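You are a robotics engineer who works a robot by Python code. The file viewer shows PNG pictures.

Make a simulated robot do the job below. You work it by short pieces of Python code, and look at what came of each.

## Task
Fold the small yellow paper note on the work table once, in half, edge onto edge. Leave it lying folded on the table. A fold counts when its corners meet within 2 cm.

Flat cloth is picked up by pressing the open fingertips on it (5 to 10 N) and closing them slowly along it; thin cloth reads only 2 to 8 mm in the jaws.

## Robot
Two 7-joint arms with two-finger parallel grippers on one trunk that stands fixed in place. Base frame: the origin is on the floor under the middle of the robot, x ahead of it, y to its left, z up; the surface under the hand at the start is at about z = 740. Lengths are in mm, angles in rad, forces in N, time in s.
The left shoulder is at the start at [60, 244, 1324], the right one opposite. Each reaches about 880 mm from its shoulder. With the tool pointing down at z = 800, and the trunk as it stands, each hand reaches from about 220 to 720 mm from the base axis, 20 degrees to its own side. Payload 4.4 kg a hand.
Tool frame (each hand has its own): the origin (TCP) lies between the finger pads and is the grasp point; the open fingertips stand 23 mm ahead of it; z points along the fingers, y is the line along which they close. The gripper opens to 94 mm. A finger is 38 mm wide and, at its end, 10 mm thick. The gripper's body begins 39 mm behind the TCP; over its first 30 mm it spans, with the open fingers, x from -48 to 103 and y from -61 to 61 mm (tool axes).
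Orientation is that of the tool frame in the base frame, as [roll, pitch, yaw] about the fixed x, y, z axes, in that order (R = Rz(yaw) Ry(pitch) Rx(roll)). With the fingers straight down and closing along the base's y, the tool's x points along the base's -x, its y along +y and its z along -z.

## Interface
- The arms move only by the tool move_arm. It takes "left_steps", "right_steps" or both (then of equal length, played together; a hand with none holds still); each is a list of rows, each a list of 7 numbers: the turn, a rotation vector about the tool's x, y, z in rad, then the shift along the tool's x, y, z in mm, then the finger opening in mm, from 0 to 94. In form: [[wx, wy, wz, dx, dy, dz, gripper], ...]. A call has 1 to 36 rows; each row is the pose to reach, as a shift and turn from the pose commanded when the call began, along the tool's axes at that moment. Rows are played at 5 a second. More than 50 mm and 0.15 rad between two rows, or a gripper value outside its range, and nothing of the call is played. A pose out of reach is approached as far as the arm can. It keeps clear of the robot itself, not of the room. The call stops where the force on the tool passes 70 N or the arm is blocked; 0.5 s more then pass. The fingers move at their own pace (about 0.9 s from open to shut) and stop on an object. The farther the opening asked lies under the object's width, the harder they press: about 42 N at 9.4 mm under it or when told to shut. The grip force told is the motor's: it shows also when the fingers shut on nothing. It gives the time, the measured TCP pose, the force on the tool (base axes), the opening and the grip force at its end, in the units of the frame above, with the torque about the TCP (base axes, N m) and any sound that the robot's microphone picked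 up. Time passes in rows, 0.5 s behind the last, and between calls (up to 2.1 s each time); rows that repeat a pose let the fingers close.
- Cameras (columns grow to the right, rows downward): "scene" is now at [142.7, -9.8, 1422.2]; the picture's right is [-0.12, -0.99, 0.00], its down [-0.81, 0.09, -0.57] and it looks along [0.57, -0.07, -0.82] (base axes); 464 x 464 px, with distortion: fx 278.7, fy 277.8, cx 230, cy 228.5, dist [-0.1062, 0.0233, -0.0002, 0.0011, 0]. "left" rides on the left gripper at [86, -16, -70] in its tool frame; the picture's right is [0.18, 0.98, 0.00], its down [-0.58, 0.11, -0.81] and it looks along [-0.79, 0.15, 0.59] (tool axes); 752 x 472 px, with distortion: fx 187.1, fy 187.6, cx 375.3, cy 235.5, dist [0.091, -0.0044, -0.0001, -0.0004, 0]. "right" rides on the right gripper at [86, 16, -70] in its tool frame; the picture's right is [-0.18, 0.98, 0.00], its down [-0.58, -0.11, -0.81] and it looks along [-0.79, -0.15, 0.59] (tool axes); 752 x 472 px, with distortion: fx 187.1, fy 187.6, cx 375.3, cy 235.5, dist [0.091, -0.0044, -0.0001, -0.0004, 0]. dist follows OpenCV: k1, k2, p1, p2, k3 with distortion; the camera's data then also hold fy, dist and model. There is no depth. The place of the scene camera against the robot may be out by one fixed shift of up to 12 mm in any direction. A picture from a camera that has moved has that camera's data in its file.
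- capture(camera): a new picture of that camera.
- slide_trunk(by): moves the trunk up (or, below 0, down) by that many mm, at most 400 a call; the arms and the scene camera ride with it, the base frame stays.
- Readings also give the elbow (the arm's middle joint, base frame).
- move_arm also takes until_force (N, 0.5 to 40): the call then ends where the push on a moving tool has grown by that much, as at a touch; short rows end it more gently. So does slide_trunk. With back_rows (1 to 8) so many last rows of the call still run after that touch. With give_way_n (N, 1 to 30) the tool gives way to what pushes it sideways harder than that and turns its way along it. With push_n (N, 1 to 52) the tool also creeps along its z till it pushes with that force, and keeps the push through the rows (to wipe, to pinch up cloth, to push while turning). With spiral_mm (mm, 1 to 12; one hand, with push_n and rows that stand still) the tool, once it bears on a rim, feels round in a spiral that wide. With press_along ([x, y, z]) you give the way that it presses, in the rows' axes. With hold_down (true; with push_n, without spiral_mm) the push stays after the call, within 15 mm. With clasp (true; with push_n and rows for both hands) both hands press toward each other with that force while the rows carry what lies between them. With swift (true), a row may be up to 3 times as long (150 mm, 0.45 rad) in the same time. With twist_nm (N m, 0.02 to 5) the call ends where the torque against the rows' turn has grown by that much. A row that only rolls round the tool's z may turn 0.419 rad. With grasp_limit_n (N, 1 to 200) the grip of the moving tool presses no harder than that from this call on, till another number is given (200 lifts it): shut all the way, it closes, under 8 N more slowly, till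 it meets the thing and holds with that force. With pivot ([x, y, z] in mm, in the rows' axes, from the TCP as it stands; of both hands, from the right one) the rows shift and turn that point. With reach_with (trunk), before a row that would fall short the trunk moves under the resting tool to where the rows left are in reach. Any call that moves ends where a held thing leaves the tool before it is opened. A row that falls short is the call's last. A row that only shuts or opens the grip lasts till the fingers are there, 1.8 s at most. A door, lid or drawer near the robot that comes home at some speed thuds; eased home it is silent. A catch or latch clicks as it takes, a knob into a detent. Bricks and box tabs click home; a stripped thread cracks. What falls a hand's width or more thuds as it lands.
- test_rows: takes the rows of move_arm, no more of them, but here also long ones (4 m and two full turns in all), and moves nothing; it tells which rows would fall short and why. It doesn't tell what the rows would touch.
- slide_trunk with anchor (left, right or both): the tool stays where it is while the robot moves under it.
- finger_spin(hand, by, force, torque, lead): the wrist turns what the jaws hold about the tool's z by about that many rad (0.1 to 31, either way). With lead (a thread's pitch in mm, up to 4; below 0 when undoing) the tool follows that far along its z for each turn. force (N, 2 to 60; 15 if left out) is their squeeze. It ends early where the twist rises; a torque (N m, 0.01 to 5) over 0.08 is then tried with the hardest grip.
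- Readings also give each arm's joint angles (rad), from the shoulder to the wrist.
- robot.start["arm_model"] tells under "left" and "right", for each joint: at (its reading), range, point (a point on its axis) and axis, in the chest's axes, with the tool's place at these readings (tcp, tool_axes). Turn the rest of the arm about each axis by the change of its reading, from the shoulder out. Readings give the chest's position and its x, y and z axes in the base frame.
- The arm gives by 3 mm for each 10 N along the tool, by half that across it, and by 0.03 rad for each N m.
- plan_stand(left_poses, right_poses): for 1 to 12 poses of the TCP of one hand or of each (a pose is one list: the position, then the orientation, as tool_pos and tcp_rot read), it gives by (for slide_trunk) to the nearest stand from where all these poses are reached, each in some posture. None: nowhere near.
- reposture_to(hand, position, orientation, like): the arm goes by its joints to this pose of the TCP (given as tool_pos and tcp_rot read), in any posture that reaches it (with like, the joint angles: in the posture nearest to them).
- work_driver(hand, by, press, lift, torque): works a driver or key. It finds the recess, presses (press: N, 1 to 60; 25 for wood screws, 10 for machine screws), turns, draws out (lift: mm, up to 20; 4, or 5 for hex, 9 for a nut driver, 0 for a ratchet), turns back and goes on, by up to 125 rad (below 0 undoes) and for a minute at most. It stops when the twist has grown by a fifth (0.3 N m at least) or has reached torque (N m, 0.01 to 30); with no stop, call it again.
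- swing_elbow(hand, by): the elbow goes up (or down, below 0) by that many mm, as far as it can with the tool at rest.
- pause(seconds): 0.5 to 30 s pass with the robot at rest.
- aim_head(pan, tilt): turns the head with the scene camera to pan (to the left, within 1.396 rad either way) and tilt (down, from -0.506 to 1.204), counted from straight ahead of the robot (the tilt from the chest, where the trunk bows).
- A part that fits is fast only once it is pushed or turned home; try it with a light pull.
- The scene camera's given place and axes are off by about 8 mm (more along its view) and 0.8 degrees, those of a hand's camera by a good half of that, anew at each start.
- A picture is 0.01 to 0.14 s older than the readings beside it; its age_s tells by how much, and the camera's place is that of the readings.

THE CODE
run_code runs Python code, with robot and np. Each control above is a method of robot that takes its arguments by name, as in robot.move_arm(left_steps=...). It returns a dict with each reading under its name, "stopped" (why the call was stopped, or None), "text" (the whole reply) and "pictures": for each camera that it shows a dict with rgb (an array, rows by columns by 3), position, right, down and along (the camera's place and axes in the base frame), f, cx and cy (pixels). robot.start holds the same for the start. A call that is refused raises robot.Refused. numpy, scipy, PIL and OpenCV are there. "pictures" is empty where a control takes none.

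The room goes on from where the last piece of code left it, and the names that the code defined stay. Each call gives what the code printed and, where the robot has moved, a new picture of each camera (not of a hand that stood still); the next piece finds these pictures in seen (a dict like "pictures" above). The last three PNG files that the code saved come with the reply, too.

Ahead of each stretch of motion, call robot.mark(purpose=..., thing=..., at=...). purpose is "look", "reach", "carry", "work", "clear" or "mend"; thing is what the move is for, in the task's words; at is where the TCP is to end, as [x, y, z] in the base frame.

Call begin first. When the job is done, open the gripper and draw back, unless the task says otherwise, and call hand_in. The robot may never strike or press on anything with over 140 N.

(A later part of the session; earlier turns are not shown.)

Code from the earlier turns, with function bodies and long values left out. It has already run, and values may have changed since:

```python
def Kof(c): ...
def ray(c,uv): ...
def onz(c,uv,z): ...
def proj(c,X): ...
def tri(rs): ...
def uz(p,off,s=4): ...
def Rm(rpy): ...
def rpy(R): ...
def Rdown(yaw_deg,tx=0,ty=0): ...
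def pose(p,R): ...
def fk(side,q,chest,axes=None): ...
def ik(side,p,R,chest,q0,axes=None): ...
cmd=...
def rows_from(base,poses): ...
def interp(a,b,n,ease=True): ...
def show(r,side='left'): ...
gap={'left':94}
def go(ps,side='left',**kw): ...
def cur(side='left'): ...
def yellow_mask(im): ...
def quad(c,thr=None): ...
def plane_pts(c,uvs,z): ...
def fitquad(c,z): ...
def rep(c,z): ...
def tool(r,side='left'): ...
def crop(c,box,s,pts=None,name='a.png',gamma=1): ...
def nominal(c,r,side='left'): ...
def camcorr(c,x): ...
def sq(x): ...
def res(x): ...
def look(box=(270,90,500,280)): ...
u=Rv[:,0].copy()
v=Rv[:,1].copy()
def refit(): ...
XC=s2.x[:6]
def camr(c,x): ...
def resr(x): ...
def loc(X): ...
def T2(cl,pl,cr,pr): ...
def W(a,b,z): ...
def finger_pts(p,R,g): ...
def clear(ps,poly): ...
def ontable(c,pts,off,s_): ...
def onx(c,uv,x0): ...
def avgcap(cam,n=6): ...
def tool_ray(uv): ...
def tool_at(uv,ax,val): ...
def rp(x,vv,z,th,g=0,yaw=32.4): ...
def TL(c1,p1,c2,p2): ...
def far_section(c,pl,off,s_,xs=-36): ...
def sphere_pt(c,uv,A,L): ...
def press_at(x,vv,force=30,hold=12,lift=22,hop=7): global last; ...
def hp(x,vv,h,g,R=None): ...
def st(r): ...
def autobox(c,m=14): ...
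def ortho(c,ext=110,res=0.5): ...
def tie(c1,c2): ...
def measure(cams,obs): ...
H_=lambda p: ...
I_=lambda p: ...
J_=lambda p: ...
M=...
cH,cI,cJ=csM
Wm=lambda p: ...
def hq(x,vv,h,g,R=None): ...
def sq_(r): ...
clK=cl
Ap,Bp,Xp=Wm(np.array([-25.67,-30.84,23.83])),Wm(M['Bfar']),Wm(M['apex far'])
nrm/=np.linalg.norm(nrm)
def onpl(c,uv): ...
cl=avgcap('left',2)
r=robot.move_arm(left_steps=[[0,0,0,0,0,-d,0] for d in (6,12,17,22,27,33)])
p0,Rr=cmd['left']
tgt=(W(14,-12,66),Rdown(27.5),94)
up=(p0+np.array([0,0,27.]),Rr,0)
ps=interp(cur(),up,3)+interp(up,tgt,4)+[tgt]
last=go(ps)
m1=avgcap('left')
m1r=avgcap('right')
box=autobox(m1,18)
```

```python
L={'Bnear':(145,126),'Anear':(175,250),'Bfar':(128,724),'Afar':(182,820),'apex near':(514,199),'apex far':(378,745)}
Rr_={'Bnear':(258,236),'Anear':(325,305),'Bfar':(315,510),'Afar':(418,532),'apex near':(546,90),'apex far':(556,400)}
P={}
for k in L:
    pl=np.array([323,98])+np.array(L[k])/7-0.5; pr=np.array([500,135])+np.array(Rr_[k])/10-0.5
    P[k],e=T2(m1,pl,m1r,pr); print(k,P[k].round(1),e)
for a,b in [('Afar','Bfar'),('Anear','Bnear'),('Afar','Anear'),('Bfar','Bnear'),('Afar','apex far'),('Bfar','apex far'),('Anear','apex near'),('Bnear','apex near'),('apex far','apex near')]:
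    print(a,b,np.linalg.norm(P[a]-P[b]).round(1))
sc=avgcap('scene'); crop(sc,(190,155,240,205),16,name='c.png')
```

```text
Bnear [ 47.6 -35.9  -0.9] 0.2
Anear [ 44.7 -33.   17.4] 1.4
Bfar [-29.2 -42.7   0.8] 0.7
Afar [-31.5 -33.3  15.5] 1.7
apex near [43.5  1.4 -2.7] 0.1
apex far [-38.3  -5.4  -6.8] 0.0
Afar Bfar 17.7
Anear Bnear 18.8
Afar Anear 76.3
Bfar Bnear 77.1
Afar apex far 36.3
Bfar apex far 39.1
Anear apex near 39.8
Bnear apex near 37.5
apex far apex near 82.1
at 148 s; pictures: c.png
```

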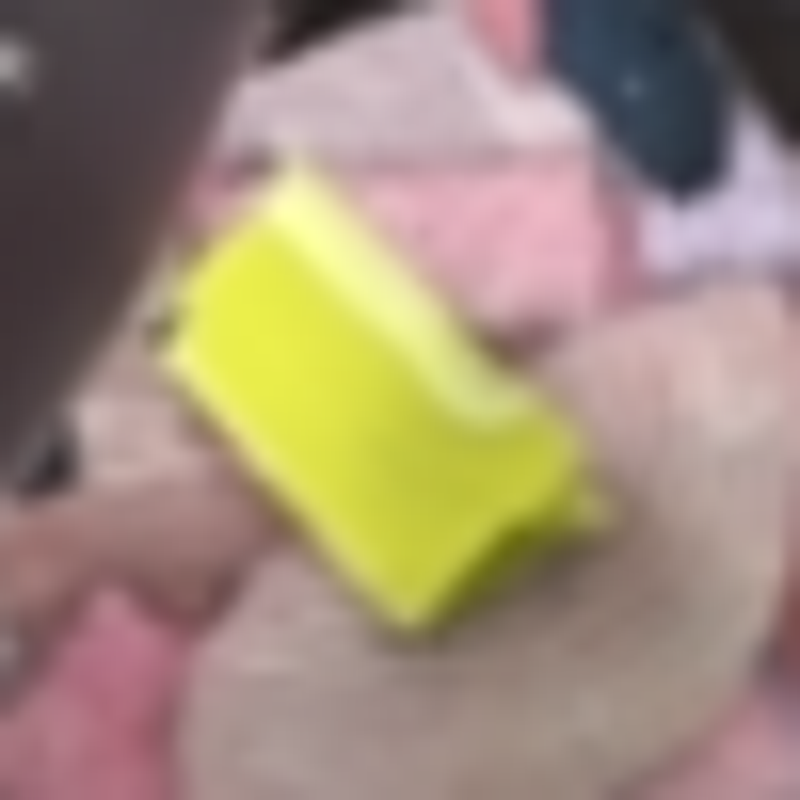

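```python
tgt=(W(10,-32,62),Rdown(100),94)
ps=interp(cur(),tgt,12)+[tgt]
t=robot.test_rows(left_steps=rows_from(cmd['left'],ps)); print(t['text'][:400])
robot.mark(purpose='look',thing='yellow paper note',at=[float(x) for x in tgt[0]])
last=go(ps)
m2=avgcap('left',10)
box2=autobox(m2,14); print(box2)
crop(m2,box2,8,name='a.png')
crop(m2,box2,8,name='b.png',gamma=2.2)
```

```text
every row is in reach
t 151.0 stopped None pos [756.4, -29.3, 803.6] rot [3.133, -0.001, -1.397] F [0.1, -0.2, -1.1] T [0.01, 0.01, -0.03] gap 93.9 gf 0.2 elb [454.1, 120.0, 880.2]
(321, 137, 439, 204)
at 151 s; pictures: scene, left, a.png, b.png
```

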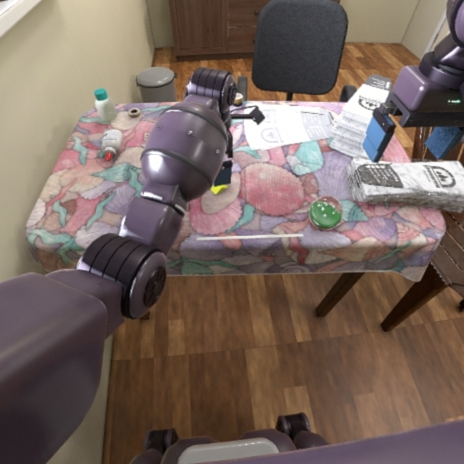

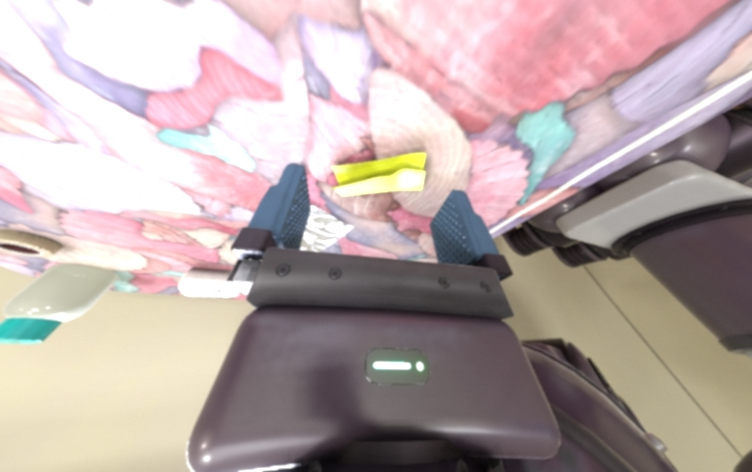

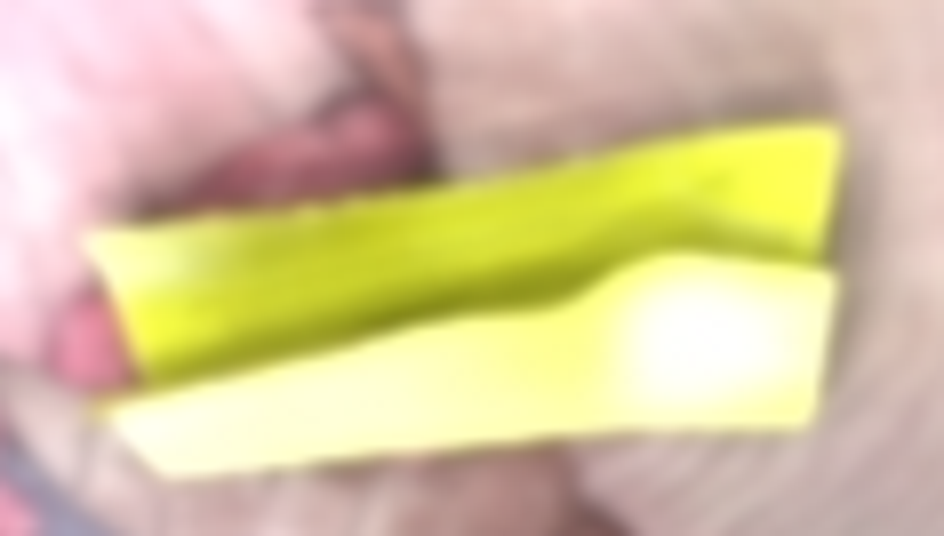

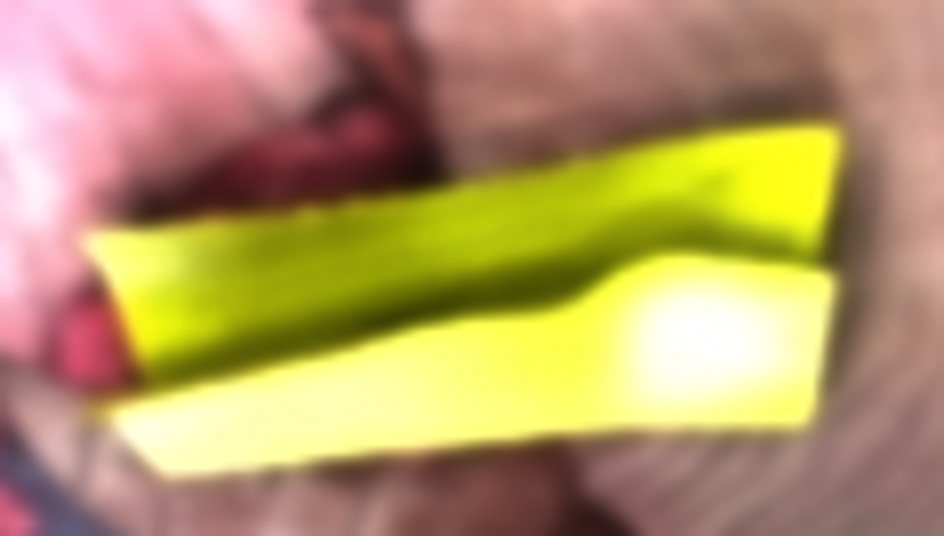

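```python
L2={'Bnear':(842,124),'Anear':(838,272),'Bfar':(80,236),'Afar':(92,408),'apex near':(812,428),'apex far':(168,478)}
obs={k:[np.array([323,98])+np.array(L[k])/7-0.5, np.array(box2[:2])+np.array(L2[k])/8-0.5] for k in L}
out,cs=measure([m1,m2],obs)
# show epipolar line of Anear in view 1
o,d=ray(cs[1],obs['Anear'][1])
pts=[o+d*(((741+z)-o[2])/d[2]) for z in (10,14,18,22,26)]
crop(cs[0],(335,110,375,150),20,pts=np.array(pts),name='a.png',gamma=1.6)
print([loc(p).round(1) for p in pts])
```

```text
{(0, 1): 75}
mount [ 4.68 -2.73 -6.73] tie rms mm 0.13974801035767112
Bnear [ 48.85 -34.88   4.3 ] [0.09 0.09]
Anear [ 46.05 -30.96  20.61] [0.16 0.16]
Bfar [-25.24 -41.57   6.93] [0. 0.]
Afar [-25.97 -33.02  23.08] [0.69 0.69]
apex near [45.73  1.31  4.48] [0.08 0.08]
apex far [-30.6   -5.66   1.88] [0.39 0.39]
Afar Bfar 18.3
Anear Bnear 17.0
Afar Anear 72.1
Bfar Bnear 74.4
Afar apex far 34.9
Bfar apex far 36.7
Anear apex near 36.1
Bnear apex near 36.3
apex far apex near 76.7
[array([ 47.6, -23.9,  10. ]), array([ 47. , -26.9,  14. ]), array([ 46.4, -29.9,  18. ]), array([ 45.8, -32.9,  22. ]), array([ 45.2, -35.9,  26. ])]
at 151 s; pictures: a.png
```

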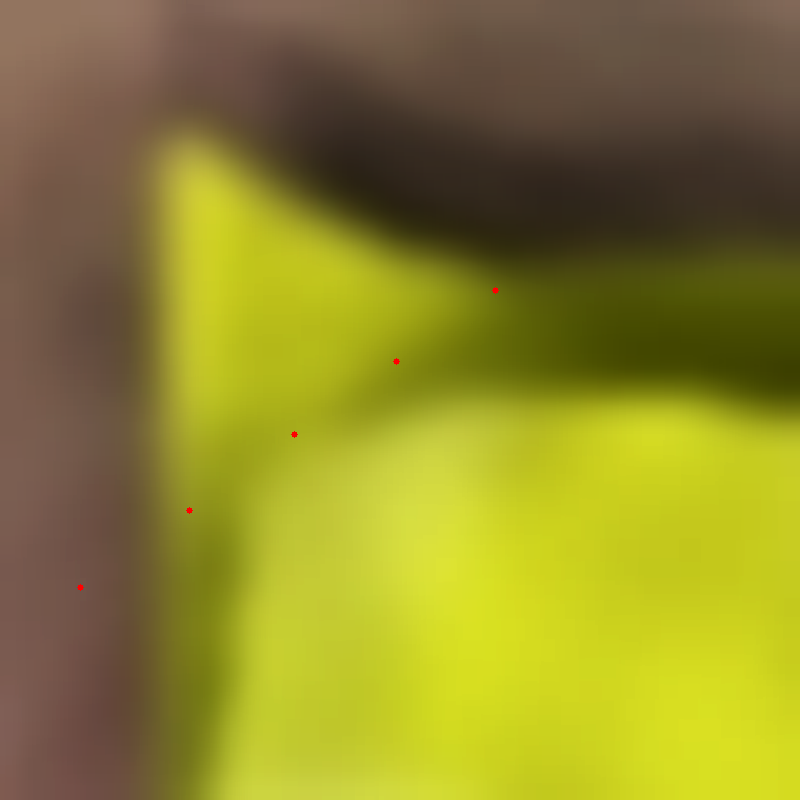

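```python
tgt=(np.array([735.,95,890]),Rdown(75),94)
mid=(cmd['left'][0]+np.array([-4,15,45.]),Rdown(94),94)
ps=interp(cur(),mid,3,ease=False)+interp(mid,tgt,6,ease=False)
t=robot.test_rows(left_steps=rows_from(cmd['left'],ps)); print(t['text'][:400])
if 'every row is in reach' in t['text']:
    robot.mark(purpose='clear',thing='yellow paper note',at=[float(x) for x in tgt[0]])
    last=go(ps)
    f1=avgcap('left'); fr=avgcap('right'); fs=avgcap('scene')
    crop(fr,(500,135,580,200),10,name='a.png')
    crop(fs,(20,60,464,290),3,name='b.png')
```

```text
every row is in reach
t 153.3 stopped None pos [733.9, 93.6, 892.4] rot [3.14, 0.002, -1.832] F [0.5, 0.0, -0.2] T [0.01, -0.01, -0.01] gap 93.9 gf 0.0 elb [504.2, 323.5, 931.5]
at 153 s; pictures: scene, left, a.png, b.png
```

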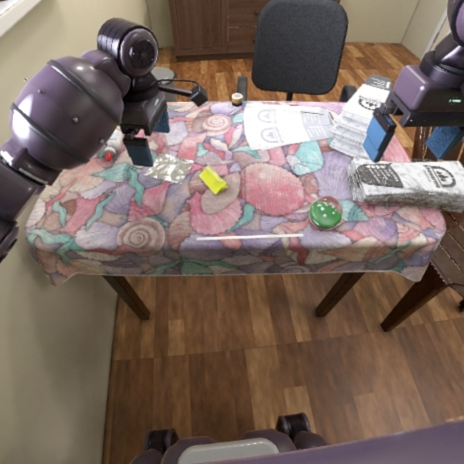

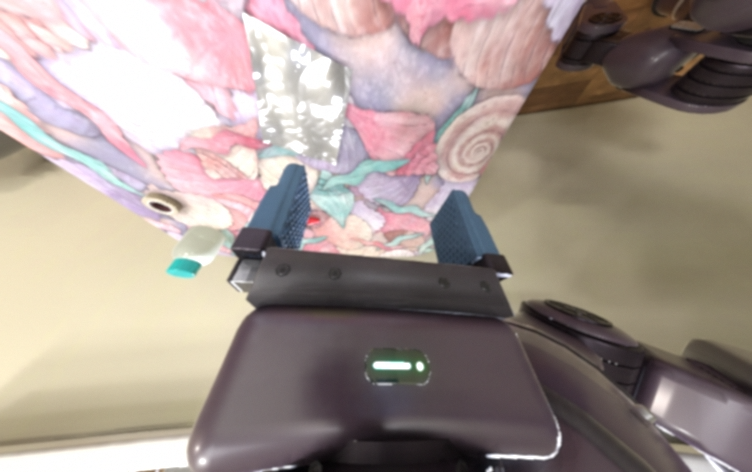

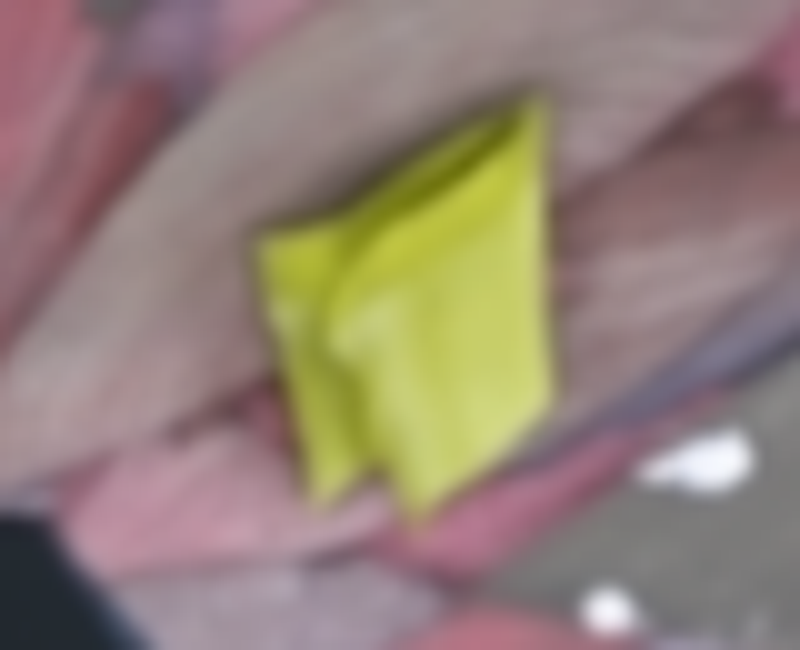

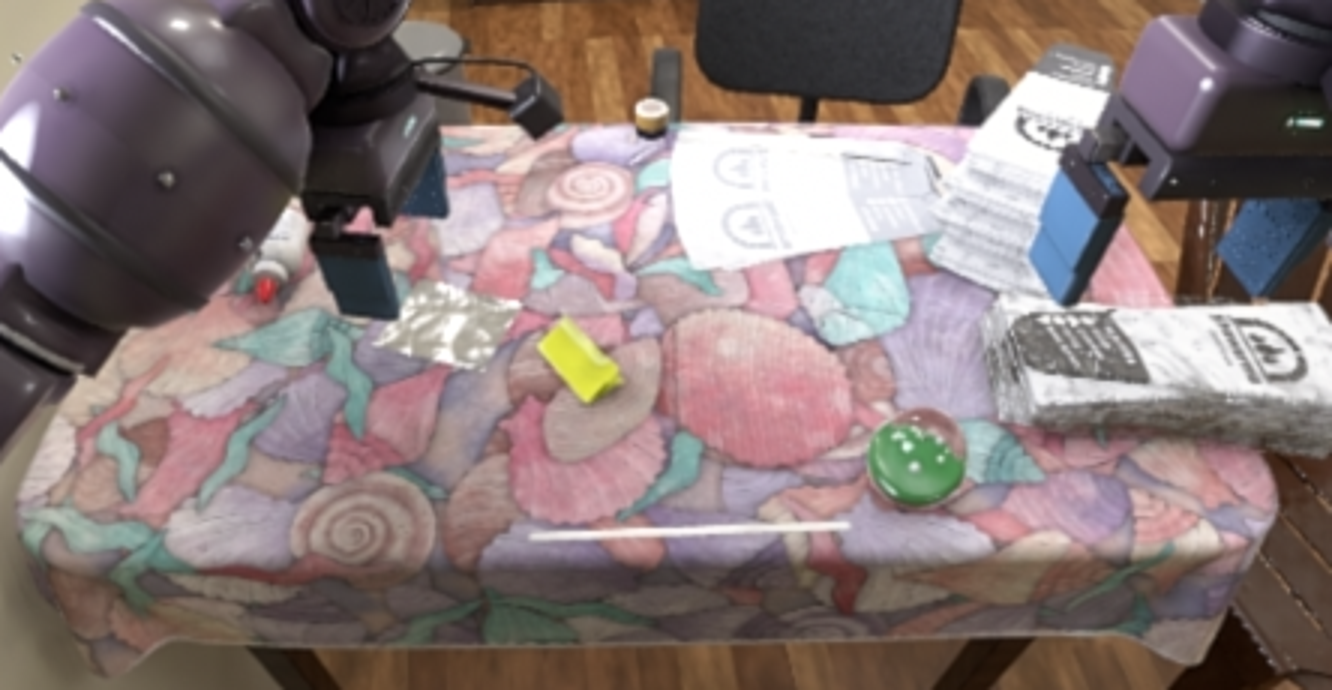

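Request:
hand_in()

```text
Handed in.
```

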